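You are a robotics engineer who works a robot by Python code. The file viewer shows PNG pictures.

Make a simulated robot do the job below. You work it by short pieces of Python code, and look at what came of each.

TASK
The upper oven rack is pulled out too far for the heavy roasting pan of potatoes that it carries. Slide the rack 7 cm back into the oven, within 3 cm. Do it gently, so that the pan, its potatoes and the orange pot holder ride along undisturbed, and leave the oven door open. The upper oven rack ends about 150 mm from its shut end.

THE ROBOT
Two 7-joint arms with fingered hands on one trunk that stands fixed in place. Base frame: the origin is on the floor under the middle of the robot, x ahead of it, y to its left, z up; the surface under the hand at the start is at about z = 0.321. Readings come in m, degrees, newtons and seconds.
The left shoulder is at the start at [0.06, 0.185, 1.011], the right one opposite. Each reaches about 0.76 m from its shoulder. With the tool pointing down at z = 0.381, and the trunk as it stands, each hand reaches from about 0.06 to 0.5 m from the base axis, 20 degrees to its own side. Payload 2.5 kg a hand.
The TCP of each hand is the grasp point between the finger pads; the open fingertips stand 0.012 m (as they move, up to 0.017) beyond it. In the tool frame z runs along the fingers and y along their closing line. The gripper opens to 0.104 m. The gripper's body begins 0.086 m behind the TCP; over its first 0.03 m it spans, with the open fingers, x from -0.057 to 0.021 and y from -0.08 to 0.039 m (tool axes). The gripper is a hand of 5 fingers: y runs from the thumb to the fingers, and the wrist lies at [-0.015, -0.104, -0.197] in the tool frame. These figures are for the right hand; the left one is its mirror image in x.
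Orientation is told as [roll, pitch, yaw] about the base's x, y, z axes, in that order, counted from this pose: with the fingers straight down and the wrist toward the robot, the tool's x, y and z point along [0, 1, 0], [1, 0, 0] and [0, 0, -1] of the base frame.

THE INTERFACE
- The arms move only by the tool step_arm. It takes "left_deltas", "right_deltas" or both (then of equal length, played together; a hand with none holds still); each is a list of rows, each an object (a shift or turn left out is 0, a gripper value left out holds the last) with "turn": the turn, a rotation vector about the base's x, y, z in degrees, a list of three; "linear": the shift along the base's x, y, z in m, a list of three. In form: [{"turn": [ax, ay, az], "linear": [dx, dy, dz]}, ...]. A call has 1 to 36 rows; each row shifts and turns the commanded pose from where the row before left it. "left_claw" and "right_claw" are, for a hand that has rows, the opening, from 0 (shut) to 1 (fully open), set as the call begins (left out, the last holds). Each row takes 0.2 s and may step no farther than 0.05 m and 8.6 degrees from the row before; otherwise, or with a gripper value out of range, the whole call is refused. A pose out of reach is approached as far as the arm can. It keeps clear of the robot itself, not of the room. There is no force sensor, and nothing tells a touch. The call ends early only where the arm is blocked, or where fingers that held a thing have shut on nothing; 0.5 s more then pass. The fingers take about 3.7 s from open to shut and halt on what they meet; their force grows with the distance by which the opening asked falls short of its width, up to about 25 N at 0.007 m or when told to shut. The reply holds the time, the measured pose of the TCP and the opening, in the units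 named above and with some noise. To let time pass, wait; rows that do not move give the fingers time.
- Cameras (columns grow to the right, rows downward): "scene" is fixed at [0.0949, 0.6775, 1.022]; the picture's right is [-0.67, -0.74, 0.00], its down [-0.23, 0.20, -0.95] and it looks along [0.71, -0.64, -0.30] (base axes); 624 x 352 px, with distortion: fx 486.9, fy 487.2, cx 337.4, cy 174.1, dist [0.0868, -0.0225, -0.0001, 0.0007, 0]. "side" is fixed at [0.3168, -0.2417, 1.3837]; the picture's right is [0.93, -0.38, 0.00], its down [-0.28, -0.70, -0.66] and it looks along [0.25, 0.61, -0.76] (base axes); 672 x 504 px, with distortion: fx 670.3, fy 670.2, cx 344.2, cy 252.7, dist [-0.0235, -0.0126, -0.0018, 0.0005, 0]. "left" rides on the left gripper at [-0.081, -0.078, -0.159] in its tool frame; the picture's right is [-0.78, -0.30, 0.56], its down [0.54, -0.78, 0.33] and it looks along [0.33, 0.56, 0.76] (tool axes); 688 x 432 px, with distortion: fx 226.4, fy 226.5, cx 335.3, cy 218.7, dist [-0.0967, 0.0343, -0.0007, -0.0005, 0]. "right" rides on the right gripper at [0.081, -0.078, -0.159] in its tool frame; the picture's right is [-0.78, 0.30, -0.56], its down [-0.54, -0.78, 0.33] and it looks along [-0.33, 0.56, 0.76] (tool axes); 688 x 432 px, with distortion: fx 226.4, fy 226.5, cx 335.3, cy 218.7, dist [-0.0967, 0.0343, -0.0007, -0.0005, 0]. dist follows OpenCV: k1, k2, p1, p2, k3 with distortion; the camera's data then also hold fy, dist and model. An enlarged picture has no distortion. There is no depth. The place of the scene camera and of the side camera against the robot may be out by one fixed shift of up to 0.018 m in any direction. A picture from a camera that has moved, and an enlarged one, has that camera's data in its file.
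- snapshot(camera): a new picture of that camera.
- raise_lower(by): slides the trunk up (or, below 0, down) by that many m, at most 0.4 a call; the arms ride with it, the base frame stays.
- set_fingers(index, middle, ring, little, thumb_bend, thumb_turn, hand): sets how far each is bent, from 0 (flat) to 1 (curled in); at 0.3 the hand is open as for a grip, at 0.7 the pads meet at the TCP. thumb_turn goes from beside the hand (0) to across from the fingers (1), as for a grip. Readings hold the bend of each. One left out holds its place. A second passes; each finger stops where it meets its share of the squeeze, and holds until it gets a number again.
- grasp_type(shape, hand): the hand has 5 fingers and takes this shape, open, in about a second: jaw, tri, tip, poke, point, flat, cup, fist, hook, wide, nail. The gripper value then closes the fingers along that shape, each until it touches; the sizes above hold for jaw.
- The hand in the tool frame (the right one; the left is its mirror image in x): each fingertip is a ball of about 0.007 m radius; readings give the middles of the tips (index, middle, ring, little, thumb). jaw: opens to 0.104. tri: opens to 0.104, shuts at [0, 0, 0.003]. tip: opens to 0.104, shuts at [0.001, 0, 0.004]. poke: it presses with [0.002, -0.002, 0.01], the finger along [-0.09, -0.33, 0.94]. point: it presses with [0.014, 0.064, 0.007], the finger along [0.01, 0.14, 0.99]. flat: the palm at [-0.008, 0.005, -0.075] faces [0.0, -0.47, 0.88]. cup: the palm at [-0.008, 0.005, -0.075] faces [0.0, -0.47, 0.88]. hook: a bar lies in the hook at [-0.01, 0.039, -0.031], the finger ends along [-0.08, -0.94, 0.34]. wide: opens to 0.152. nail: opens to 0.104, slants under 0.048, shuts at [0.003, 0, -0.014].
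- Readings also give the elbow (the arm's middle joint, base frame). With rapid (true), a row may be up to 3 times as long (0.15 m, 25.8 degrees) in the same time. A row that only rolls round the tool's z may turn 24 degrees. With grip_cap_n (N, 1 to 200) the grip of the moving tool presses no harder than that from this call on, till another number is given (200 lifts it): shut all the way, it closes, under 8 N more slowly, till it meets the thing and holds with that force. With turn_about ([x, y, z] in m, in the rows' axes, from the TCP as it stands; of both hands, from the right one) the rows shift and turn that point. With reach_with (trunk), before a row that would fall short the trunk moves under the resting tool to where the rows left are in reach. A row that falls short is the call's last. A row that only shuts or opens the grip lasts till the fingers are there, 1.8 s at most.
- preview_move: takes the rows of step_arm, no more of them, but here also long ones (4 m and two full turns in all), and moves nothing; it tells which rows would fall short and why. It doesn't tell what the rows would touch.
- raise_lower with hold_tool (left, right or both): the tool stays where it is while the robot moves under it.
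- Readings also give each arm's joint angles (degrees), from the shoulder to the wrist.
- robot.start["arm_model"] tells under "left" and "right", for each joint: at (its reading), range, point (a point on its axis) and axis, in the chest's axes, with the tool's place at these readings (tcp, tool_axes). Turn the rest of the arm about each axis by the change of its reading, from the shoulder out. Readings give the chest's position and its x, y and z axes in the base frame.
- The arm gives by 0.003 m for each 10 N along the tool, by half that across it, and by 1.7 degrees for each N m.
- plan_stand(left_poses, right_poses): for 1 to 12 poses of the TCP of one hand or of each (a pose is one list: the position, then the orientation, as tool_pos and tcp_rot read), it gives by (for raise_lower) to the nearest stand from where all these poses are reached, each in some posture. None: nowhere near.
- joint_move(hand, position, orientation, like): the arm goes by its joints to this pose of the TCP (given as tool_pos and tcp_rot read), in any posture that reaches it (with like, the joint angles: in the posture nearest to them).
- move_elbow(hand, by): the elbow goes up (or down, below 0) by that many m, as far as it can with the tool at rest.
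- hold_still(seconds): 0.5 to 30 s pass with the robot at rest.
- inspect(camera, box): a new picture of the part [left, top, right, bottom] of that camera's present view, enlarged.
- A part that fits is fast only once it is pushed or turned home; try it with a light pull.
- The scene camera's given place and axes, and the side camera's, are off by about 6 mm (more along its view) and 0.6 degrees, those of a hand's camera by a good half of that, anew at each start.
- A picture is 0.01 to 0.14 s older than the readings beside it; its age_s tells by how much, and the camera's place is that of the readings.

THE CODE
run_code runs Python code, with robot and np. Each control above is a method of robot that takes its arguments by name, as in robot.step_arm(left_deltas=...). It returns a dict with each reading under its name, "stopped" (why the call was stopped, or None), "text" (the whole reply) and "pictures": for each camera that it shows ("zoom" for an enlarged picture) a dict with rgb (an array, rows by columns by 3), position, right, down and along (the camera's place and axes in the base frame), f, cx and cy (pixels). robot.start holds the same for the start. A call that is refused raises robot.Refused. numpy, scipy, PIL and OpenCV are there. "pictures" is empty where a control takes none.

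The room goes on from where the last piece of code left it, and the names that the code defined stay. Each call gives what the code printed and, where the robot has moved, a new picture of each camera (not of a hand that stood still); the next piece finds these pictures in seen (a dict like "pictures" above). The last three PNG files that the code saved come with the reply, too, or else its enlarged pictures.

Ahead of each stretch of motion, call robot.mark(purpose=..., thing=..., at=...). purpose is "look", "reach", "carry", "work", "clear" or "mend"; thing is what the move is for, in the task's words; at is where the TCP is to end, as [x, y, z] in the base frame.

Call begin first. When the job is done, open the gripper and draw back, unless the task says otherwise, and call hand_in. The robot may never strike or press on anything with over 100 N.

Request:
begin()

```text
The code runs in /workdir/runs/start0.
time: 0.0
left_tool_pos: [0.4121, 0.3348, 0.8388]
left_tcp_rot: [0.1, -0.1, 0.0]
left_opening: 0.1038
left_shape: jaw
left_bend: [0.3, 0.3, 0.3, 0.3, 0.3, 0.97]
left_fingertips: [[-0.0063, 0.0587, 0.0036], [0.0108, 0.0591, 0.0037], [0.0282, 0.0598, 0.0003], [0.0426, 0.0573, -0.0188], [0.0001, -0.0584, 0.002]]
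left_joint angles: [16.1, 50.7, 16.1, 120.2, 53.7, -100.1, 14.0]
left_elbow: [0.1286, 0.397, 0.8531]
right_tool_pos: [0.5261, -0.0788, 0.87]
right_tcp_rot: [0.0, 0.0, 0.0]
right_opening: 0.1035
right_shape: jaw
right_bend: [0.3, 0.3, 0.3, 0.3, 0.3, 0.97]
right_fingertips: [[0.0055, 0.0584, 0.0032], [-0.0115, 0.059, 0.0043], [-0.0286, 0.0588, 0.0001], [-0.0431, 0.057, -0.0187], [0.0001, -0.0583, 0.0022]]
right_joint angles: [82.8, 31.6, -68.8, 98.6, -126.8, 90.4, -120.3]
right_elbow: [0.3008, -0.3135, 0.9864]
trunk travel left (down, up): [-0.406, 0.534]
chest position: [-0.0002, 0.0007, 1.0104]
chest axes: [[1.0, -0.0002, 0.0], [0.0002, 1.0, 0.0], [0.0, 0.0, 1.0]]
at 0 s; pictures: scene, right, left, side
```

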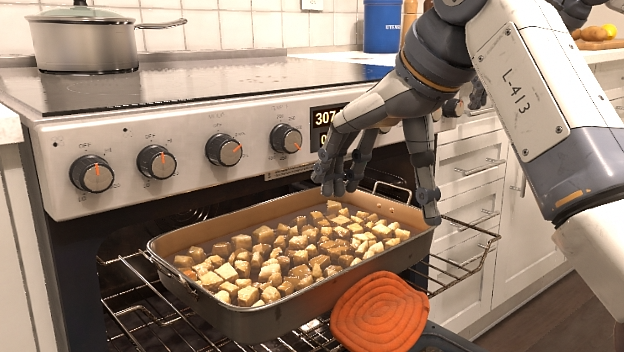

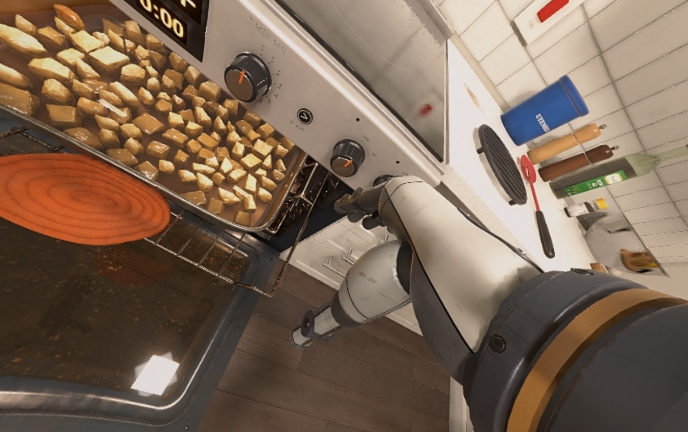

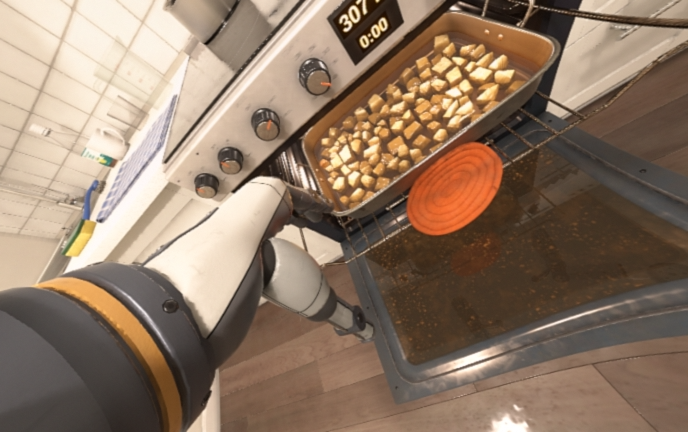

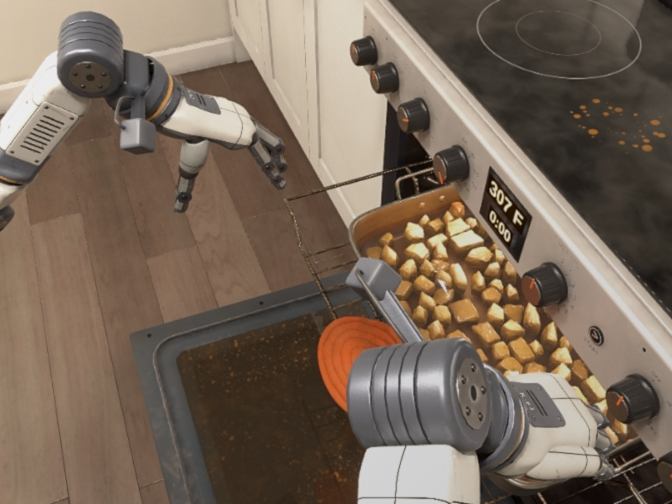

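```python
from PIL import Image
import cv2
st=robot.start
print(st.keys())
for k,p in st['pictures'].items():
    print(k,{a:(b if a!='rgb' else b.shape) for a,b in p.items()})
    Image.fromarray(p['rgb']).resize((p['rgb'].shape[1]*2,p['rgb'].shape[0]*2),Image.LANCZOS).save(f's_{k}.png')
print(st['arm_model'])
```

```text
dict_keys(['stopped', 'text', 'time', 'left_tool_pos', 'left_tcp_rot', 'left_opening', 'left_shape', 'left_bend', 'left_fingertips', 'left_joint angles', 'left_elbow', 'right_tool_pos', 'right_tcp_rot', 'right_opening', 'right_shape', 'right_bend', 'right_fingertips', 'right_joint angles', 'right_elbow', 'trunk travel left (down, up)', 'chest position', 'chest axes', 'pictures', 'arm_model'])
scene {'position': array([0.0949, 0.6775, 1.022 ]), 'right': array([-0.668 , -0.7442,  0.    ]), 'down': array([-0.2254,  0.2023, -0.953 ]), 'along': array([ 0.7092, -0.6366, -0.3028]), 'f': 486.9, 'cx': 337.4, 'cy': 174.1, 'fy': 487.2, 'dist': array([ 0.0868, -0.0225, -0.0001,  0.0007,  0.    ]), 'model': 'radial', 'age_s': 0.12, 'rgb': (352, 624, 3)}
right {'position': array([0.4479, 0.0031, 1.0297]), 'right': array([ 0.2955, -0.7756,  0.5579]), 'down': array([-0.7771, -0.5348, -0.3319]), 'along': array([ 0.5558, -0.3353, -0.7607]), 'f': 226.4, 'cx': 335.3, 'cy': 218.7, 'fy': 226.5, 'dist': array([-0.0967,  0.0343, -0.0007, -0.0005,  0.    ]), 'model': 'radial', 'age_s': 0.12, 'rgb': (432, 688, 3)}
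left {'position': array([0.3337, 0.255 , 0.9969]), 'right': array([-0.2972, -0.7759, -0.5566]), 'down': array([-0.776 ,  0.5359, -0.3327]), 'along': array([ 0.5564,  0.3331, -0.7613]), 'f': 226.4, 'cx': 335.3, 'cy': 218.7, 'fy': 226.5, 'dist': array([-0.0967,  0.0343, -0.0007, -0.0005,  0.    ]), 'model': 'radial', 'age_s': 0.127, 'rgb': (432, 688, 3)}
side {'position': array([ 0.3168, -0.2417,  1.3837]), 'right': array([ 0.9263, -0.3767,  0.    ]), 'down': array([-0.2846, -0.6999, -0.655 ]), 'along': array([ 0.2467,  0.6068, -0.7556]), 'f': 670.3, 'cx': 344.2, 'cy': 252.7, 'fy': 670.2, 'dist': array([-0.0235, -0.0126, -0.0018,  0.0005,  0.    ]), 'model': 'radial', 'age_s': 0.127, 'rgb': (504, 672, 3)}
{'left': {'at': [16.12, 50.65, 16.11, 120.23, 53.68, -100.12, 13.95], 'range': [[-66.0, 170.0], [-23.0, 147.0], [-147.0, 147.0], [2.0, 144.0], [-164.0, 164.0], [-115.0, 115.0], [-172.0, 172.0]], 'point': [[0.06, 0.1262, 0.0], [0.06, 0.185, 0.0], [0.0743, 0.2476, -0.0493], [0.1248, 0.3973, -0.155], [0.1912, 0.3927, -0.1013], [0.3075, 0.3507, 0.0252], [0.3405, 0.3507, -0.0188]], 'axis': [[0.0, -1.0, 0.0], [0.9607, 0.0, 0.2776], [-0.176, -0.7733, 0.6091], [0.4727, -0.6091, -0.6368], [-0.6574, 0.2374, -0.7152], [-0.1928, -0.9705, -0.1449], [-0.6016, 0.0002, 0.7988]], 'slides': [False, False, False, False, False, False, False], 'tcp': [0.4119, 0.3357, -0.1721], 'tool_axes': [[0.0002, 1.0, -0.0001], [1.0, -0.0002, -0.0002], [-0.0002, -0.0001, -1.0]]}, 'right': {'at': [82.78, 31.61, -68.81, 98.57, -126.8, 90.42, -120.34], 'range': [[-66.0, 170.0], [-23.0, 147.0], [-147.0, 147.0], [2.0, 144.0], [-164.0, 164.0], [-115.0, 115.0], [-172.0, 172.0]], 'point': [[0.06, -0.1262, 0.0], [0.06, -0.185, 0.0], [0.1284, -0.2275, -0.0087], [0.2987, -0.3107, -0.023], [0.3502, -0.2468, 0.0016], [0.4206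, -0.0942, 0.0564], [0.4537, -0.0942, 0.0124]], 'axis': [[0.0, -1.0, 0.0], [-0.1257, 0.0, -0.9921], [0.8448, -0.5242, -0.1071], [-0.0708, -0.3079, 0.9488], [0.3986, 0.8632, 0.3099], [-0.6897, 0.5048, -0.5191], [0.6015, 0.0004, -0.7989]], 'slides': [False, False, False, False, False, False, False], 'tcp': [0.525, -0.0791, -0.1409], 'tool_axes': [[-0.0005, 1.0, 0.0001], [1.0, 0.0005, -0.0004], [-0.0004, 0.0001, -1.0]]}}
at 0 s; pictures: s_right.png, s_left.png, s_side.png
```

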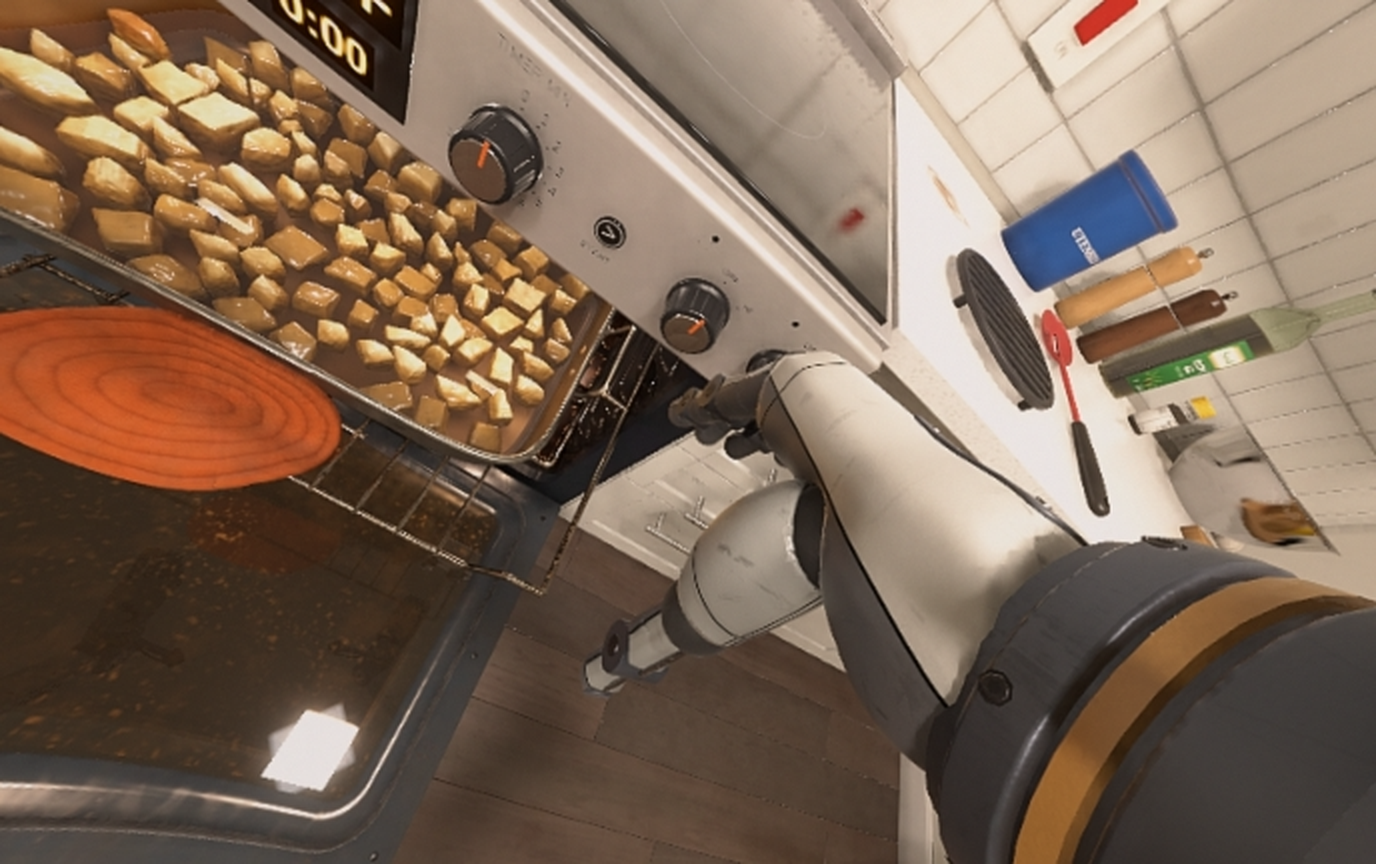

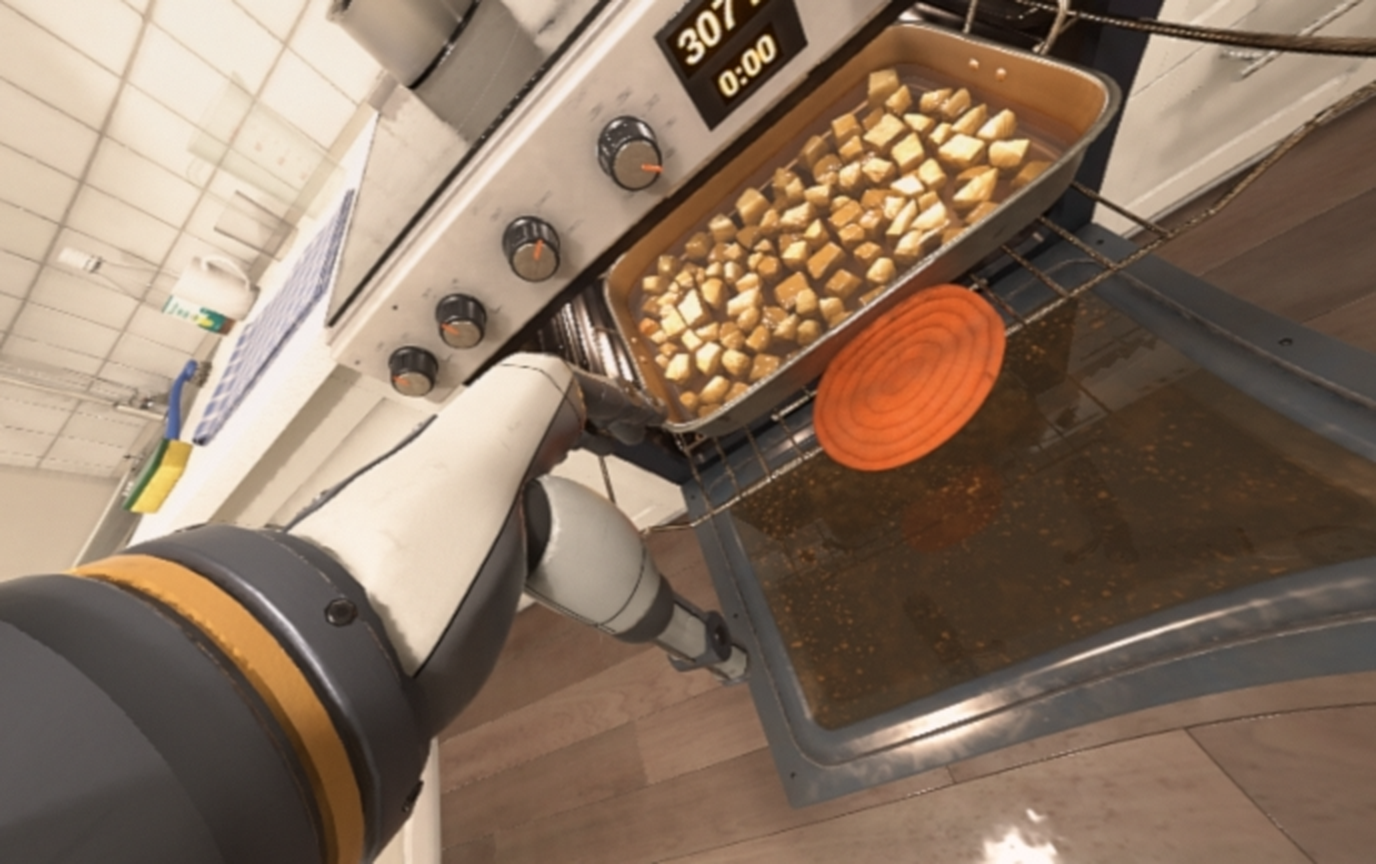

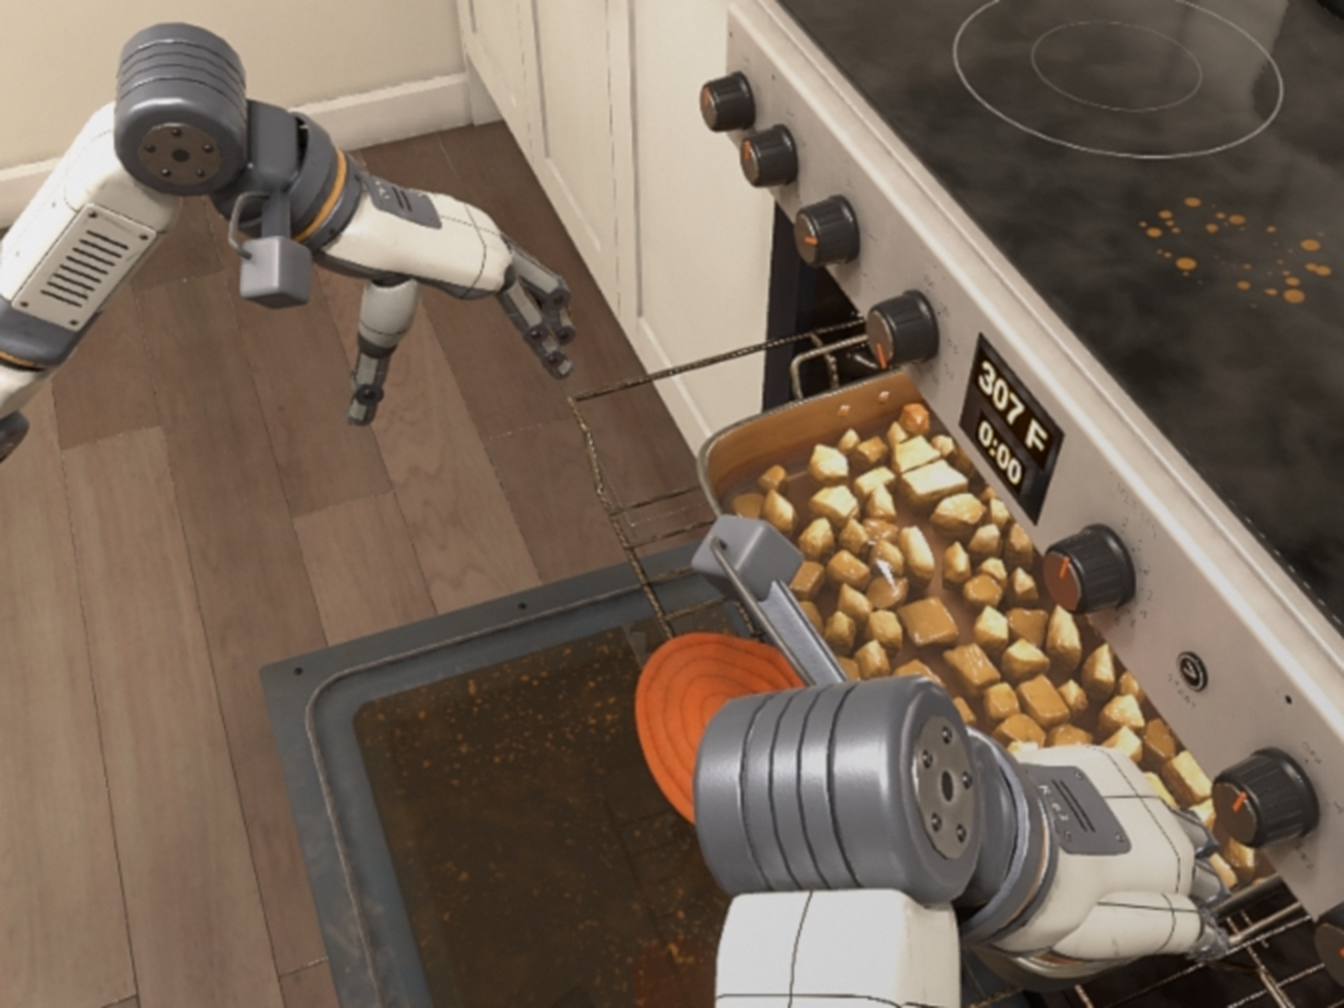

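```python
Z={}
Z['scene']=robot.inspect(camera='scene',box=[330,170,540,352])['pictures']['zoom']
Z['side']=robot.inspect(camera='side',box=[250,150,450,350])['pictures']['zoom']
Z['right']=robot.inspect(camera='right',box=[120,170,340,320])['pictures']['zoom']
for k,p in Z.items():
    print(k,{a:(b if a!='rgb' else b.shape) for a,b in p.items()})
```

```text
scene {'position': array([0.0949, 0.6775, 1.022 ]), 'right': array([-0.668 , -0.7442,  0.    ]), 'down': array([-0.2254,  0.2023, -0.953 ]), 'along': array([ 0.7092, -0.6366, -0.3028]), 'f': 947.5, 'cx': 124.8, 'cy': 7.9, 'age_s': 0.12, 'rgb': (350, 624, 3)}
side {'position': array([ 0.3168, -0.2417,  1.3837]), 'right': array([ 0.9263, -0.3767,  0.    ]), 'down': array([-0.2846, -0.6999, -0.655 ]), 'along': array([ 0.2467,  0.6068, -0.7556]), 'f': 1692.2, 'cx': 321.3, 'cy': 259.3, 'age_s': 0.127, 'rgb': (506, 672, 3)}
right {'position': array([0.4479, 0.0031, 1.0297]), 'right': array([ 0.2955, -0.7756,  0.5579]), 'down': array([-0.7771, -0.5348, -0.3319]), 'along': array([ 0.5558, -0.3353, -0.7607]), 'f': 610.9, 'cx': 648.6, 'cy': 139.6, 'age_s': 0.12, 'rgb': (433, 688, 3)}
at 0 s; pictures: 002_zoom.png, 003_zoom.png, 004_zoom.png
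```

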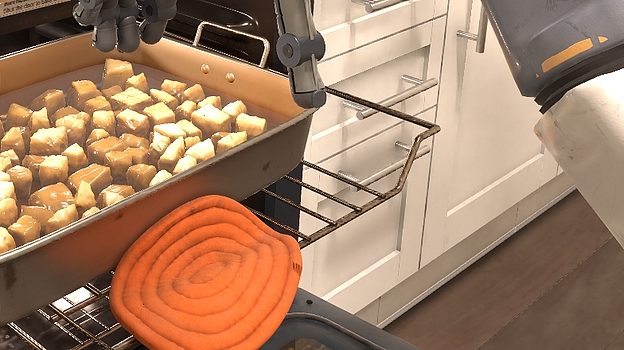

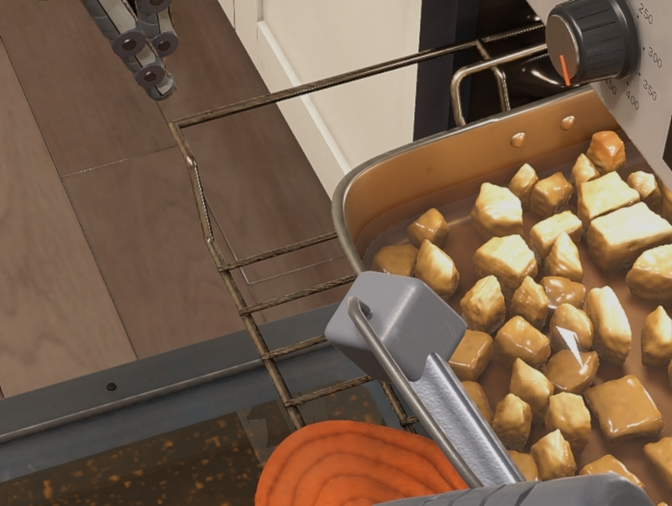

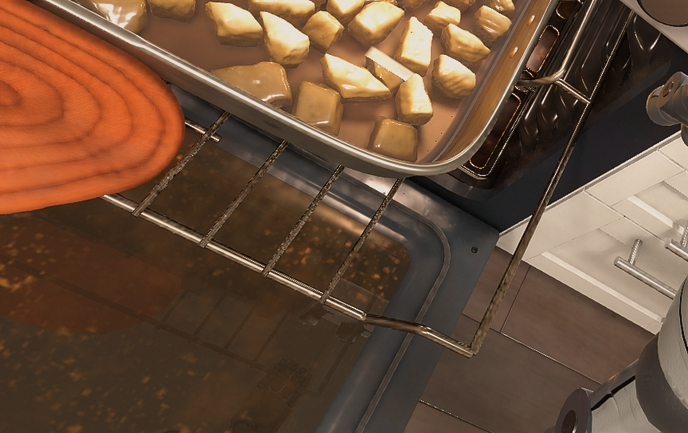

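```python
Z['leftA']=robot.inspect(camera='left',box=[300,170,460,290])['pictures']['zoom']
Z['leftB']=robot.inspect(camera='left',box=[480,20,688,190])['pictures']['zoom']
Z['sceneB']=robot.inspect(camera='scene',box=[60,200,330,352])['pictures']['zoom']
for k,p in Z.items():
    print(k,{a:(b if a!='rgb' else b.shape) for a,b in p.items()})
```

```text
scene {'position': array([0.0949, 0.6775, 1.022 ]), 'right': array([-0.668 , -0.7442,  0.    ]), 'down': array([-0.2254,  0.2023, -0.953 ]), 'along': array([ 0.7092, -0.6366, -0.3028]), 'f': 947.5, 'cx': 124.8, 'cy': 7.9, 'age_s': 0.12, 'rgb': (350, 624, 3)}
side {'position': array([ 0.3168, -0.2417,  1.3837]), 'right': array([ 0.9263, -0.3767,  0.    ]), 'down': array([-0.2846, -0.6999, -0.655 ]), 'along': array([ 0.2467,  0.6068, -0.7556]), 'f': 1692.2, 'cx': 321.3, 'cy': 259.3, 'age_s': 0.127, 'rgb': (506, 672, 3)}
right {'position': array([0.4479, 0.0031, 1.0297]), 'right': array([ 0.2955, -0.7756,  0.5579]), 'down': array([-0.7771, -0.5348, -0.3319]), 'along': array([ 0.5558, -0.3353, -0.7607]), 'f': 610.9, 'cx': 648.6, 'cy': 139.6, 'age_s': 0.12, 'rgb': (433, 688, 3)}
leftA {'position': array([0.3337, 0.255 , 0.9969]), 'right': array([-0.2972, -0.7759, -0.5566]), 'down': array([-0.776 ,  0.5359, -0.3327]), 'along': array([ 0.5564,  0.3331, -0.7613]), 'f': 789.4, 'cx': 180.6, 'cy': 174.8, 'age_s': 0.127, 'rgb': (433, 688, 3)}
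leftB {'position': array([0.3337, 0.255 , 0.9969]), 'right': array([-0.2972, -0.7759, -0.5566]), 'down': array([-0.776 ,  0.5359, -0.3327]), 'along': array([ 0.5564,  0.3331, -0.7613]), 'f': 533.9, 'cx': -255.3, 'cy': 501.4, 'age_s': 0.127, 'rgb': (433, 688, 3)}
sceneB {'position': array([0.0949, 0.6775, 1.022 ]), 'right': array([-0.668 , -0.7442,  0.    ]), 'down': array([-0.2254,  0.2023, -0.953 ]), 'along': array([ 0.7092, -0.6366, -0.3028]), 'f': 1132.7, 'cx': 635.6, 'cy': -58.9, 'age_s': 0.12, 'rgb': (350, 624, 3)}
at 0 s; pictures: 005_zoom.png, 006_zoom.png, 007_zoom.png
```

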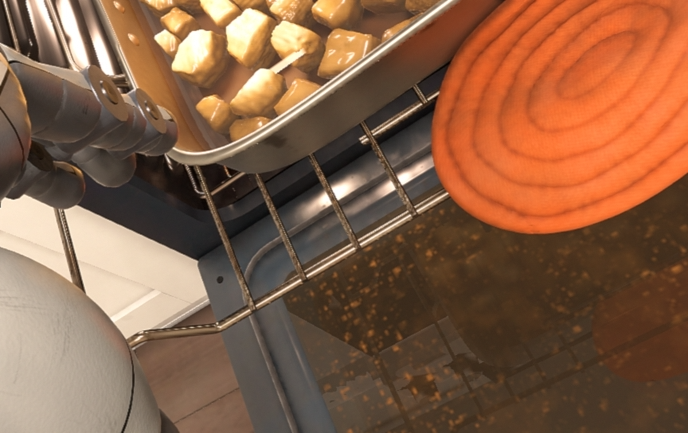

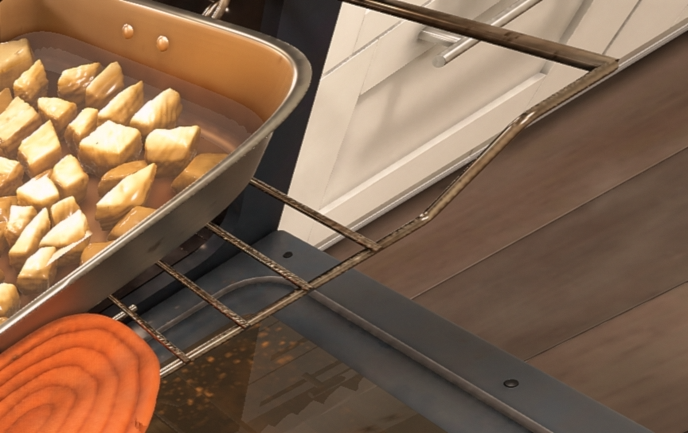

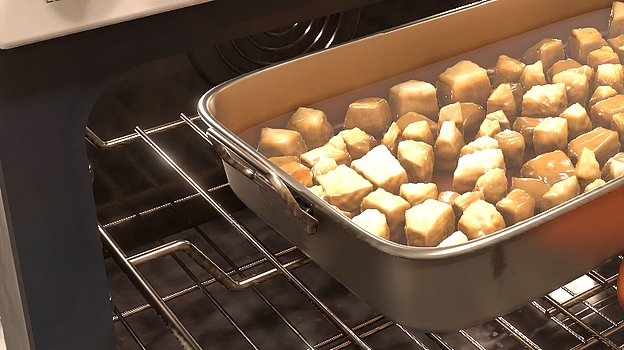

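```python
def ray(p,uv):
    u,v=uv
    if 'dist' in p:
        K=np.array([[p['f'],0,p['cx']],[0,p['fy'],p['cy']],[0,0,1]])
        x,y=cv2.undistortPointsIter(np.array([[[u,v]]],float),K,np.array(p['dist']),None,None,(3,100,1e-9))[0,0]
    else:
        x,y=(u-p['cx'])/p['f'],(v-p['cy'])/p['f']
    d=p['right']*x+p['down']*y+p['along']
    return np.array(p['position']),d/np.linalg.norm(d)
def tri(obs):
    A=np.zeros((3,3));b=np.zeros(3);R=[ray(p,uv) for p,uv in obs]
    for o,d in R:
        M=np.eye(3)-np.outer(d,d);A+=M;b+=M@o
    X=np.linalg.solve(A,b)
    return X,[round(1000*np.linalg.norm(np.cross(X-o,d)),1) for o,d in R]
def proj(p,X):
    d=np.array(X)-p['position'];z=d@p['along'];x=d@p['right']/z;y=d@p['down']/z
    if 'dist' in p:
        k1,k2,p1,p2,k3=p['dist'];r=x*x+y*y;c=1+k1*r+k2*r*r+k3*r**3
        x,y=x*c+2*p1*x*y+p2*(r+2*x*x),y*c+p1*(r+2*y*y)+2*p2*x*y
        return np.array([p['f']*x+p['cx'],p['fy']*y+p['cy']])
    return np.array([p['f']*x+p['cx'],p['f']*y+p['cy']])
def onz(p,uv,z):
    o,d=ray(p,uv);return o+d*(z-o[2])/d[2]
np.set_printoptions(precision=4,suppress=True)
PR={'Rc':[(438,128),(472,353),(614,64)],'R1':[(385,197),(324,300),(378,248)],'R2':[(360,211),(266,273),(309,289)],'R3':[(335,225),(204,244),(246,325)],'R4':[(308,240),(137,213),(188,360)]}
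for k,v in PR.items():
    o=list(zip([Z['scene'],Z['right'],Z['leftB']],v))
    print(k,*tri(o),'hands',*tri(o[1:]))
PL={'Lc':[(173,125),(127,345)],'L1':[(221,269),(252,307)],'L2':[(241,313),(304,279)],'L3':[(263,357),(358,248)],'L4':[(286,404),(415,214)]}
for k,v in PL.items():
    o=list(zip([Z['side'],Z['leftA']],v))
    print(k,*tri(o))
```

```text
Rc [ 0.522  -0.1115  0.6288] [np.float64(4.0), np.float64(2.7), np.float64(3.7)] hands [ 0.5258 -0.1148  0.6199] [np.float64(0.7), np.float64(0.7)]
R1 [ 0.5195 -0.0213  0.5885] [np.float64(4.6), np.float64(3.4), np.float64(3.6)] hands [ 0.5235 -0.0223  0.58  ] [np.float64(1.0), np.float64(1.0)]
R2 [0.52   0.016  0.5879] [np.float64(3.8), np.float64(3.0), np.float64(3.3)] hands [0.5234 0.0155 0.5799] [np.float64(1.0), np.float64(1.0)]
R3 [0.5201 0.0529 0.5887] [np.float64(3.4), np.float64(2.7), np.float64(2.7)] hands [0.5231 0.0531 0.5822] [np.float64(0.9), np.float64(0.9)]
R4 [0.52   0.0899 0.589 ] [np.float64(2.7), np.float64(2.6), np.float64(2.2)] hands [0.5224 0.0905 0.5836] [np.float64(1.2), np.float64(1.2)]
Lc [0.5072 0.4666 0.6644] [np.float64(2.4), np.float64(2.4)]
L1 [0.521  0.4215 0.5819] [np.float64(3.8), np.float64(3.8)]
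L2 [0.521  0.3855 0.5788] [np.float64(3.6), np.float64(3.6)]
L3 [0.5212 0.3488 0.5779] [np.float64(3.2), np.float64(3.2)]
L4 [0.5215 0.3113 0.5775] [np.float64(3.1), np.float64(3.1)]
at 0 s; pictures: none, as the robot has not moved
```

```python
P=st['pictures']
# rail directions
print('right rail',onz(Z['right'],(472,353),0.62),onz(Z['right'],(588,102),0.62))
print('left rail',onz(Z['side'],(173,125),0.62),onz(Z['side'],(480,43),0.62))
print('right rail (left cam)',onz(Z['leftB'],(614,64),0.62),onz(Z['leftB'],(370,2),0.62))
for k,v in PL.items(): print(k,onz(Z['leftA'],v[1],0.582),onz(Z['side'],v[0],0.582))
# knobs
print('knob4',tri([(P['left'],(318,82)),(P['side'],(441,170)),(P['scene'],(292,141))]))
print('knob3',tri([(P['left'],(267,129)),(P['side'],(405,118)),(P['scene'],(230,152))]))
print('knob1',tri([(P['left'],(206,191)),(P['side'],(356,53)),(P['scene'],(97,177))]))
print('door corner',tri([(P['left'],(397,403)),(P['side'],(130,334))]))
# top-down maps
def ortho(p,z,x0=0.35,x1=0.8,y0=-0.2,y1=0.6,s=1000):
    ys=np.arange(y1,y0,-1/s);xs=np.arange(x1,x0,-1/s)
    Y,X=np.meshgrid(ys,xs);D=np.stack([X,Y,np.full_like(X,z)],-1)-p['position']
    zz=D@p['along'];x=D@p['right']/zz;y=D@p['down']/zz
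    k1,k2,p1,p2,k3=p['dist'];r=x*x+y*y;c=1+k1*r+k2*r*r
    u=p['f']*(x*c+2*p1*x*y+p2*(r+2*x*x))+p['cx'];v=p['fy']*(y*c+p1*(r+2*y*y)+2*p2*x*y)+p['cy']
    im=cv2.remap(p['rgb'],u.astype('f4'),v.astype('f4'),cv2.INTER_CUBIC)
    for xx in np.arange(0.4,0.8,0.1):
        j=int(round((x1-xx)*s));cv2.line(im,(0,j),(im.shape[1],j),(0,255,0),1);cv2.putText(im,'%.1f'%xx,(2,j-2),0,0.4,(0,255,255))
    for yy in np.arange(-0.1,0.6,0.1):
        j=int(round((y1-yy)*s));cv2.line(im,(j,0),(j,im.shape[0]),(0,255,0),1);cv2.putText(im,'%.1f'%yy,(j+2,12),0,0.4,(0,255,255))
    return im
Image.fromarray(np.vstack([np.hstack([ortho(P[c],z) for z in (0.59,0.665)]) for c in ('left','right','side')])).save('ortho.png')
print(robot.preview_move(left_deltas=[{'linear':[0.05,0.02,-0.29],'turn':[0,-22,0]},{'linear':[0.12,0,0]}])['text'])
```

```text
right rail [ 0.5264 -0.1145  0.62  ] [ 0.7436 -0.113   0.62  ]
left rail [0.521 0.513 0.62 ] [0.7373 0.5096 0.62  ]
right rail (left cam) [ 0.5251 -0.1149  0.62  ] [ 0.6532 -0.1133  0.62  ]
Lc [0.5472 0.5166 0.582 ] [0.5311 0.5506 0.582 ]
L1 [0.5248 0.4237 0.582 ] [0.5176 0.4183 0.582 ]
L2 [0.5232 0.3864 0.582 ] [0.5168 0.3804 0.582 ]
L3 [0.5226 0.3493 0.582 ] [0.5172 0.3437 0.582 ]
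L4 [0.5227 0.3119 0.582 ] [0.5174 0.3063 0.582 ]
knob4 (array([0.6472, 0.2693, 0.8495]), [np.float64(4.4), np.float64(3.9), np.float64(5.1)])
knob3 (array([0.6476, 0.369 , 0.8519]), [np.float64(3.5), np.float64(1.9), np.float64(4.1)])
knob1 (array([0.6484, 0.5287, 0.8517]), [np.float64(3.3), np.float64(1.5), np.float64(4.8)])
door corner (array([0.2134, 0.5819, 0.3091]), [np.float64(6.3), np.float64(6.3)])
every row is in reach
left fingertips at the last pose, as now bent (base frame): [[0.637, 0.35, 0.568], [0.638, 0.367, 0.567], [0.637, 0.384, 0.571], [0.628, 0.399, 0.588], [0.528, 0.356, 0.525]]
at 0 s; pictures: scene, side, ortho.png
```

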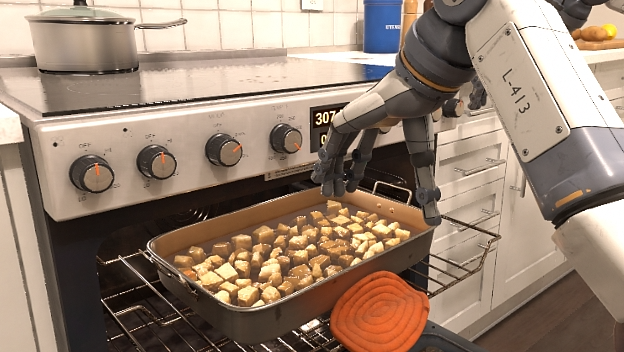

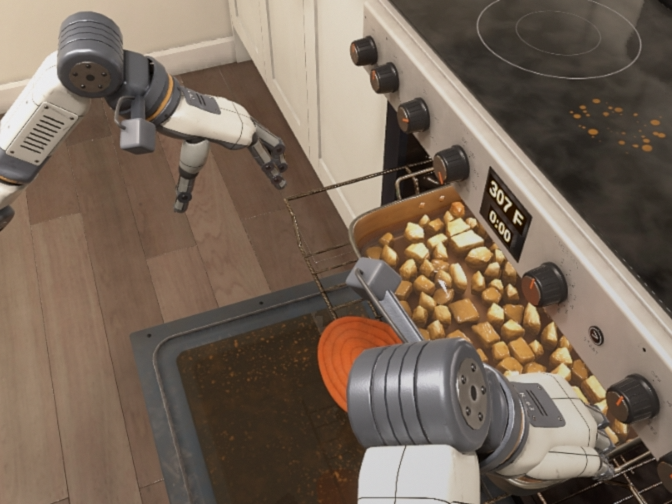

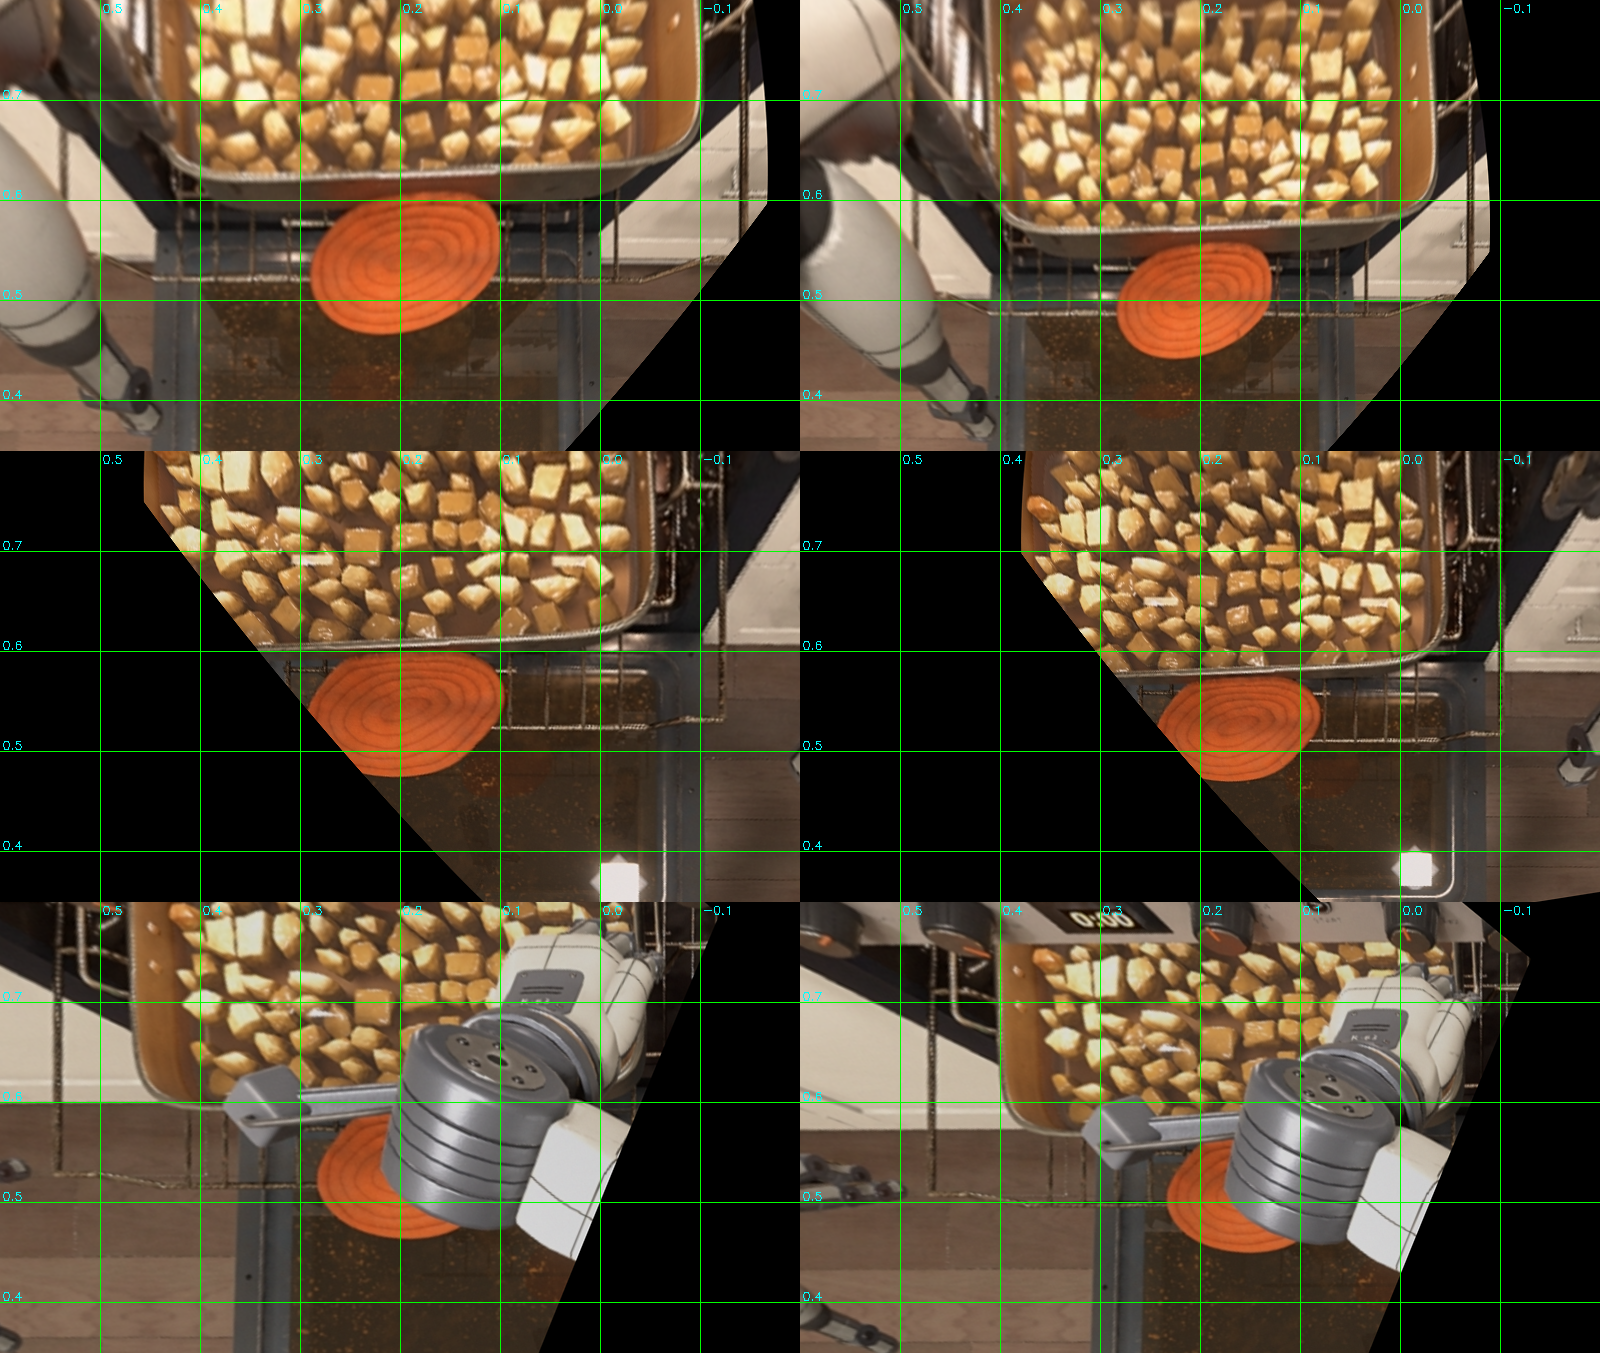

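```python
robot.mark(purpose='reach',thing='upper oven rack',at=[0.49,0.355,0.55])
r=robot.grasp_type(shape='fist',hand='left')
print(r['text'])
F={}
F['side']=robot.inspect(camera='side',box=[140,60,310,200])['pictures']['zoom']
F['scene']=robot.inspect(camera='scene',box=[300,60,480,200])['pictures']['zoom']
F['left']=robot.inspect(camera='left',box=[190,140,400,320])['pictures']['zoom']
```

```text
time: 1.6
left_tool_pos: [0.412, 0.3349, 0.8389]
left_tcp_rot: [0.1, -0.1, 0.0]
left_opening: 0.0001
left_shape: fist
left_bend: [0.97, 0.97, 0.98, 0.97, 0.87, 0.63]
left_fingertips: [[-0.0057, -0.0055, -0.0538], [0.0099, -0.0081, -0.0522], [0.0251, -0.0096, -0.0595], [0.0367, -0.0101, -0.0626], [-0.0218, 0.0212, -0.0203]]
left_joint angles: [16.1, 50.7, 16.1, 120.3, 53.7, -100.1, 14.0]
left_elbow: [0.1286, 0.397, 0.8531]
right_tool_pos: [0.5261, -0.0787, 0.87]
right_tcp_rot: [0.0, 0.0, 0.0]
right_opening: 0.1035
right_shape: jaw
right_bend: [0.3, 0.3, 0.3, 0.3, 0.3, 0.97]
right_fingertips: [[0.0055, 0.0584, 0.0032], [-0.0115, 0.059, 0.0043], [-0.0286, 0.0588, 0.0001], [-0.0431, 0.057, -0.0187], [0.0001, -0.0583, 0.0022]]
right_joint angles: [82.8, 31.6, -68.8, 98.6, -126.8, 90.4, -120.3]
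right_elbow: [0.3008, -0.3135, 0.9864]
trunk travel left (down, up): [-0.406, 0.534]
chest position: [-0.0002, 0.0007, 1.0104]
chest axes: [[1.0, 0.0, 0.0], [0.0, 1.0, 0.0], [0.0, 0.0, 1.0]]
at 2 s; pictures: scene, left, side, 011_zoom.png, 012_zoom.png, 013_zoom.png
```

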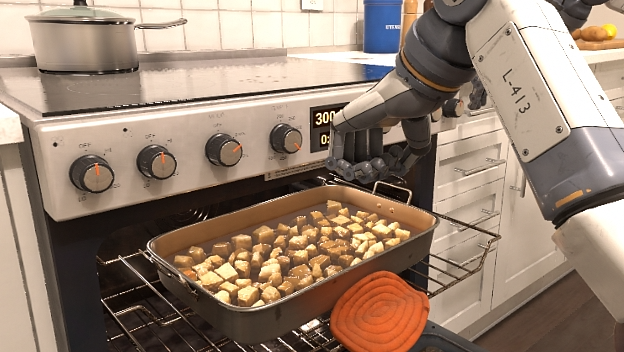

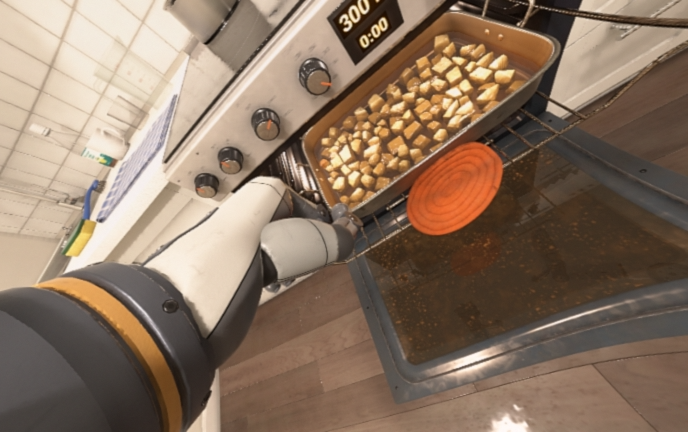

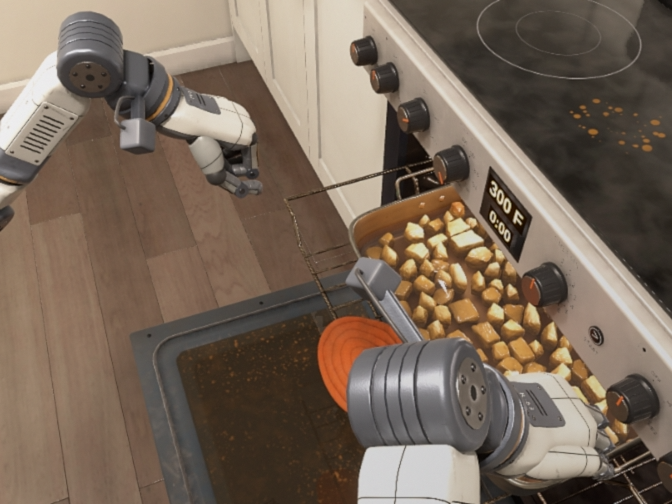

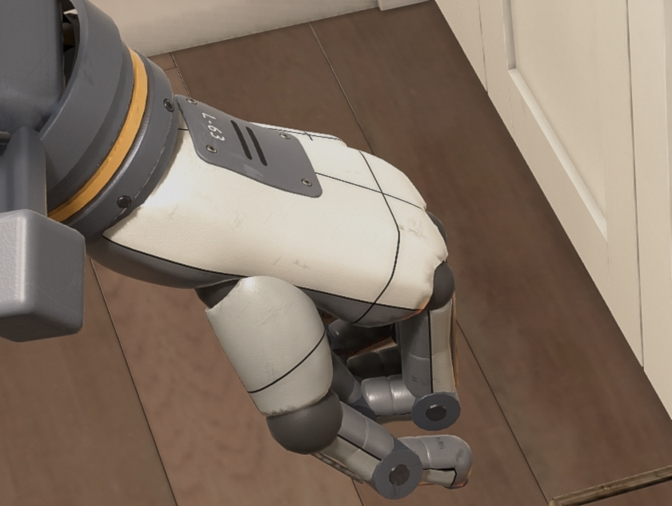

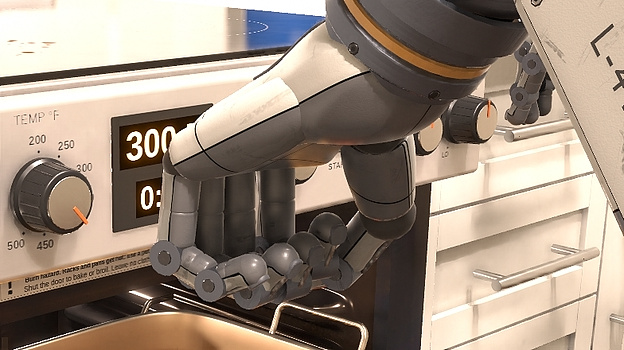

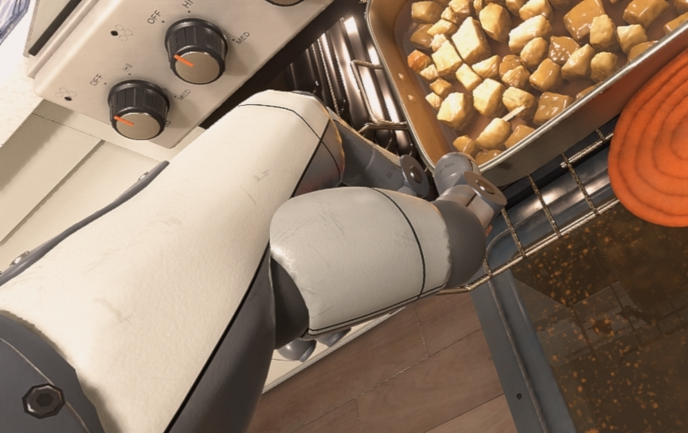

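```python
def ony(p,uv,y):
    o,d=ray(p,uv);return o+d*(y-o[1])/d[1]
T=np.array(r['left_tool_pos']);R0=np.array([[0,1,0],[1,0,0],[0,0,-1.]]).T
for t in r['left_fingertips']:
    X=T+R0@t;print(X,proj(F['side'],X),proj(F['scene'],X),proj(F['left'],X))
print('idx PIP',ony(F['side'],(436,412),0.321)-T,'MCP',ony(F['side'],(436,280),0.325)-T)
print('idx PIP tri',tri([(F['side'],(436,412)),(F['left'],(414,175))])[0]-T)
print('little PIP',ony(F['scene'],(165,256),0.382)-T,'MCP',ony(F['scene'],(175,160),0.378)-T)
print('idx top/bottom',ony(F['scene'],(277,170),0.329)-T,ony(F['scene'],(277,245),0.329)-T)
for pitch in (0,-5,-10):
    print(pitch,robot.preview_move(left_deltas=[{'linear':[0.04,0.025,-0.315],'turn':[0,pitch,0]},{'linear':[0.105,0,0]}])['text'])
print(robot.plan_stand(left_poses=[[0.45,0.36,0.525,0,0,0],[0.56,0.36,0.525,0,0,0]])['text'])
```

```text
[0.4065 0.3292 0.8927] [335.9233 357.6342] [310.678  240.6205] [367.1299 252.2151]
[0.4039 0.3448 0.8911] [315.0368 332.786 ] [288.1119 253.2537] [333.3784 287.9721]
[0.4024 0.36   0.8984] [294.2545 286.3868] [263.5699 242.8774] [278.3813 312.9579]
[0.4019 0.3716 0.9015] [281.7227 257.0067] [242.5423 240.714 ] [242.9679 331.2888]
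[0.4332 0.3131 0.8592] [445.8937 448.4977] [287.1461 297.158 ] [449.0958 187.119 ]
idx PIP [ 0.0213 -0.0139  0.0291] MCP [ 0.0277 -0.0099  0.0771]
idx PIP tri [ 0.0207 -0.0194  0.0357]
little PIP [0.0213 0.0471 0.052 ] MCP [0.0199 0.0431 0.089 ]
idx top/bottom [ 0.0138 -0.0059  0.079 ] [ 0.0128 -0.0059  0.0482]
0 every row is in reach
left fingertips at the last pose, as now bent (base frame): [[0.551, 0.355, 0.578], [0.549, 0.371, 0.576], [0.547, 0.386, 0.583], [0.546, 0.398, 0.586], [0.578, 0.339, 0.544]]
-5 every row is in reach
left fingertips at the last pose, as now bent (base frame): [[0.546, 0.355, 0.577], [0.544, 0.371, 0.575], [0.542, 0.386, 0.582], [0.541, 0.398, 0.585], [0.576, 0.339, 0.546]]
-10 every row is in reach
left fingertips at the last pose, as now bent (base frame): [[0.542, 0.355, 0.576], [0.54, 0.371, 0.574], [0.537, 0.386, 0.58], [0.535, 0.398, 0.583], [0.574, 0.339, 0.547]]
by: -0.3
at 2 s; pictures: scene, side
```

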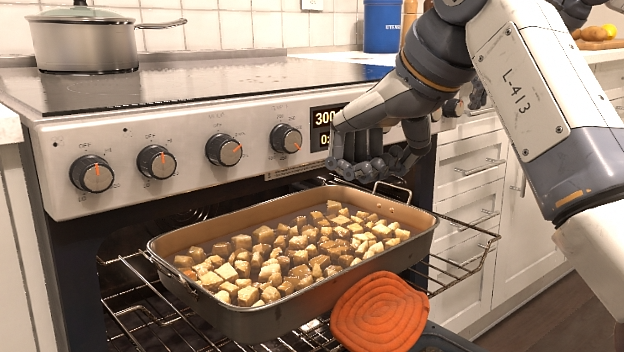

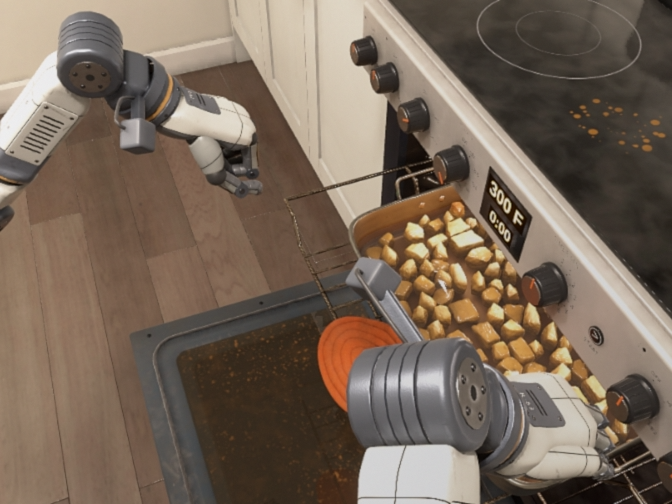

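```python
def rows(d,n):
    t=np.linspace(0,1,n+1);s=(1-np.cos(np.pi*t))/2
    return [{'linear':(np.array(d)*k).tolist()} for k in np.diff(s)]
goal=np.array([0.457,0.358,0.521])
robot.mark(purpose='reach',thing='upper oven rack',at=goal.tolist())
r=robot.step_arm(left_deltas=rows(goal-T,14))
print(r['text'])
G={}
G['side']=robot.inspect(camera='side',box=[220,190,400,350])['pictures']['zoom']
G['left']=robot.inspect(camera='left',box=[240,90,460,260])['pictures']['zoom']
G['right']=robot.inspect(camera='right',box=[120,170,340,320])['pictures']['zoom']
```

```text
time: 4.9
left_tool_pos: [0.4561, 0.3593, 0.523]
left_tcp_rot: [0.1, -0.1, -0.1]
left_opening: 0.0001
left_shape: fist
left_bend: [1.0, 1.0, 1.0, 1.0, 0.85, 0.82]
left_fingertips: [[-0.006, -0.0051, -0.0584], [0.0109, -0.0073, -0.0565], [0.0251, -0.0088, -0.062], [0.0364, -0.0093, -0.0669], [-0.0199, 0.0186, -0.0184]]
left_joint angles: [6.1, 29.7, 1.0, 71.3, 38.7, -44.1, -14.5]
left_elbow: [0.104, 0.3153, 0.7811]
right_tool_pos: [0.5261, -0.0788, 0.87]
right_tcp_rot: [0.0, 0.0, 0.0]
right_opening: 0.1035
right_shape: jaw
right_bend: [0.3, 0.3, 0.3, 0.3, 0.3, 0.97]
right_fingertips: [[0.0055, 0.0584, 0.0032], [-0.0115, 0.059, 0.0043], [-0.0286, 0.0588, 0.0001], [-0.0431, 0.057, -0.0187], [0.0001, -0.0583, 0.0022]]
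right_joint angles: [82.8, 31.6, -68.8, 98.6, -126.8, 90.4, -120.3]
right_elbow: [0.3008, -0.3135, 0.9864]
left joints allow a turn about the tool's z of: [50.0, -120.0]
trunk travel left (down, up): [-0.406, 0.534]
chest position: [-0.0002, 0.0007, 1.0104]
chest axes: [[1.0, 0.0, 0.0], [0.0, 1.0, 0.0], [0.0, 0.0, 1.0]]
at 5 s; pictures: scene, left, side, 021_zoom.png, 022_zoom.png, 023_zoom.png
```

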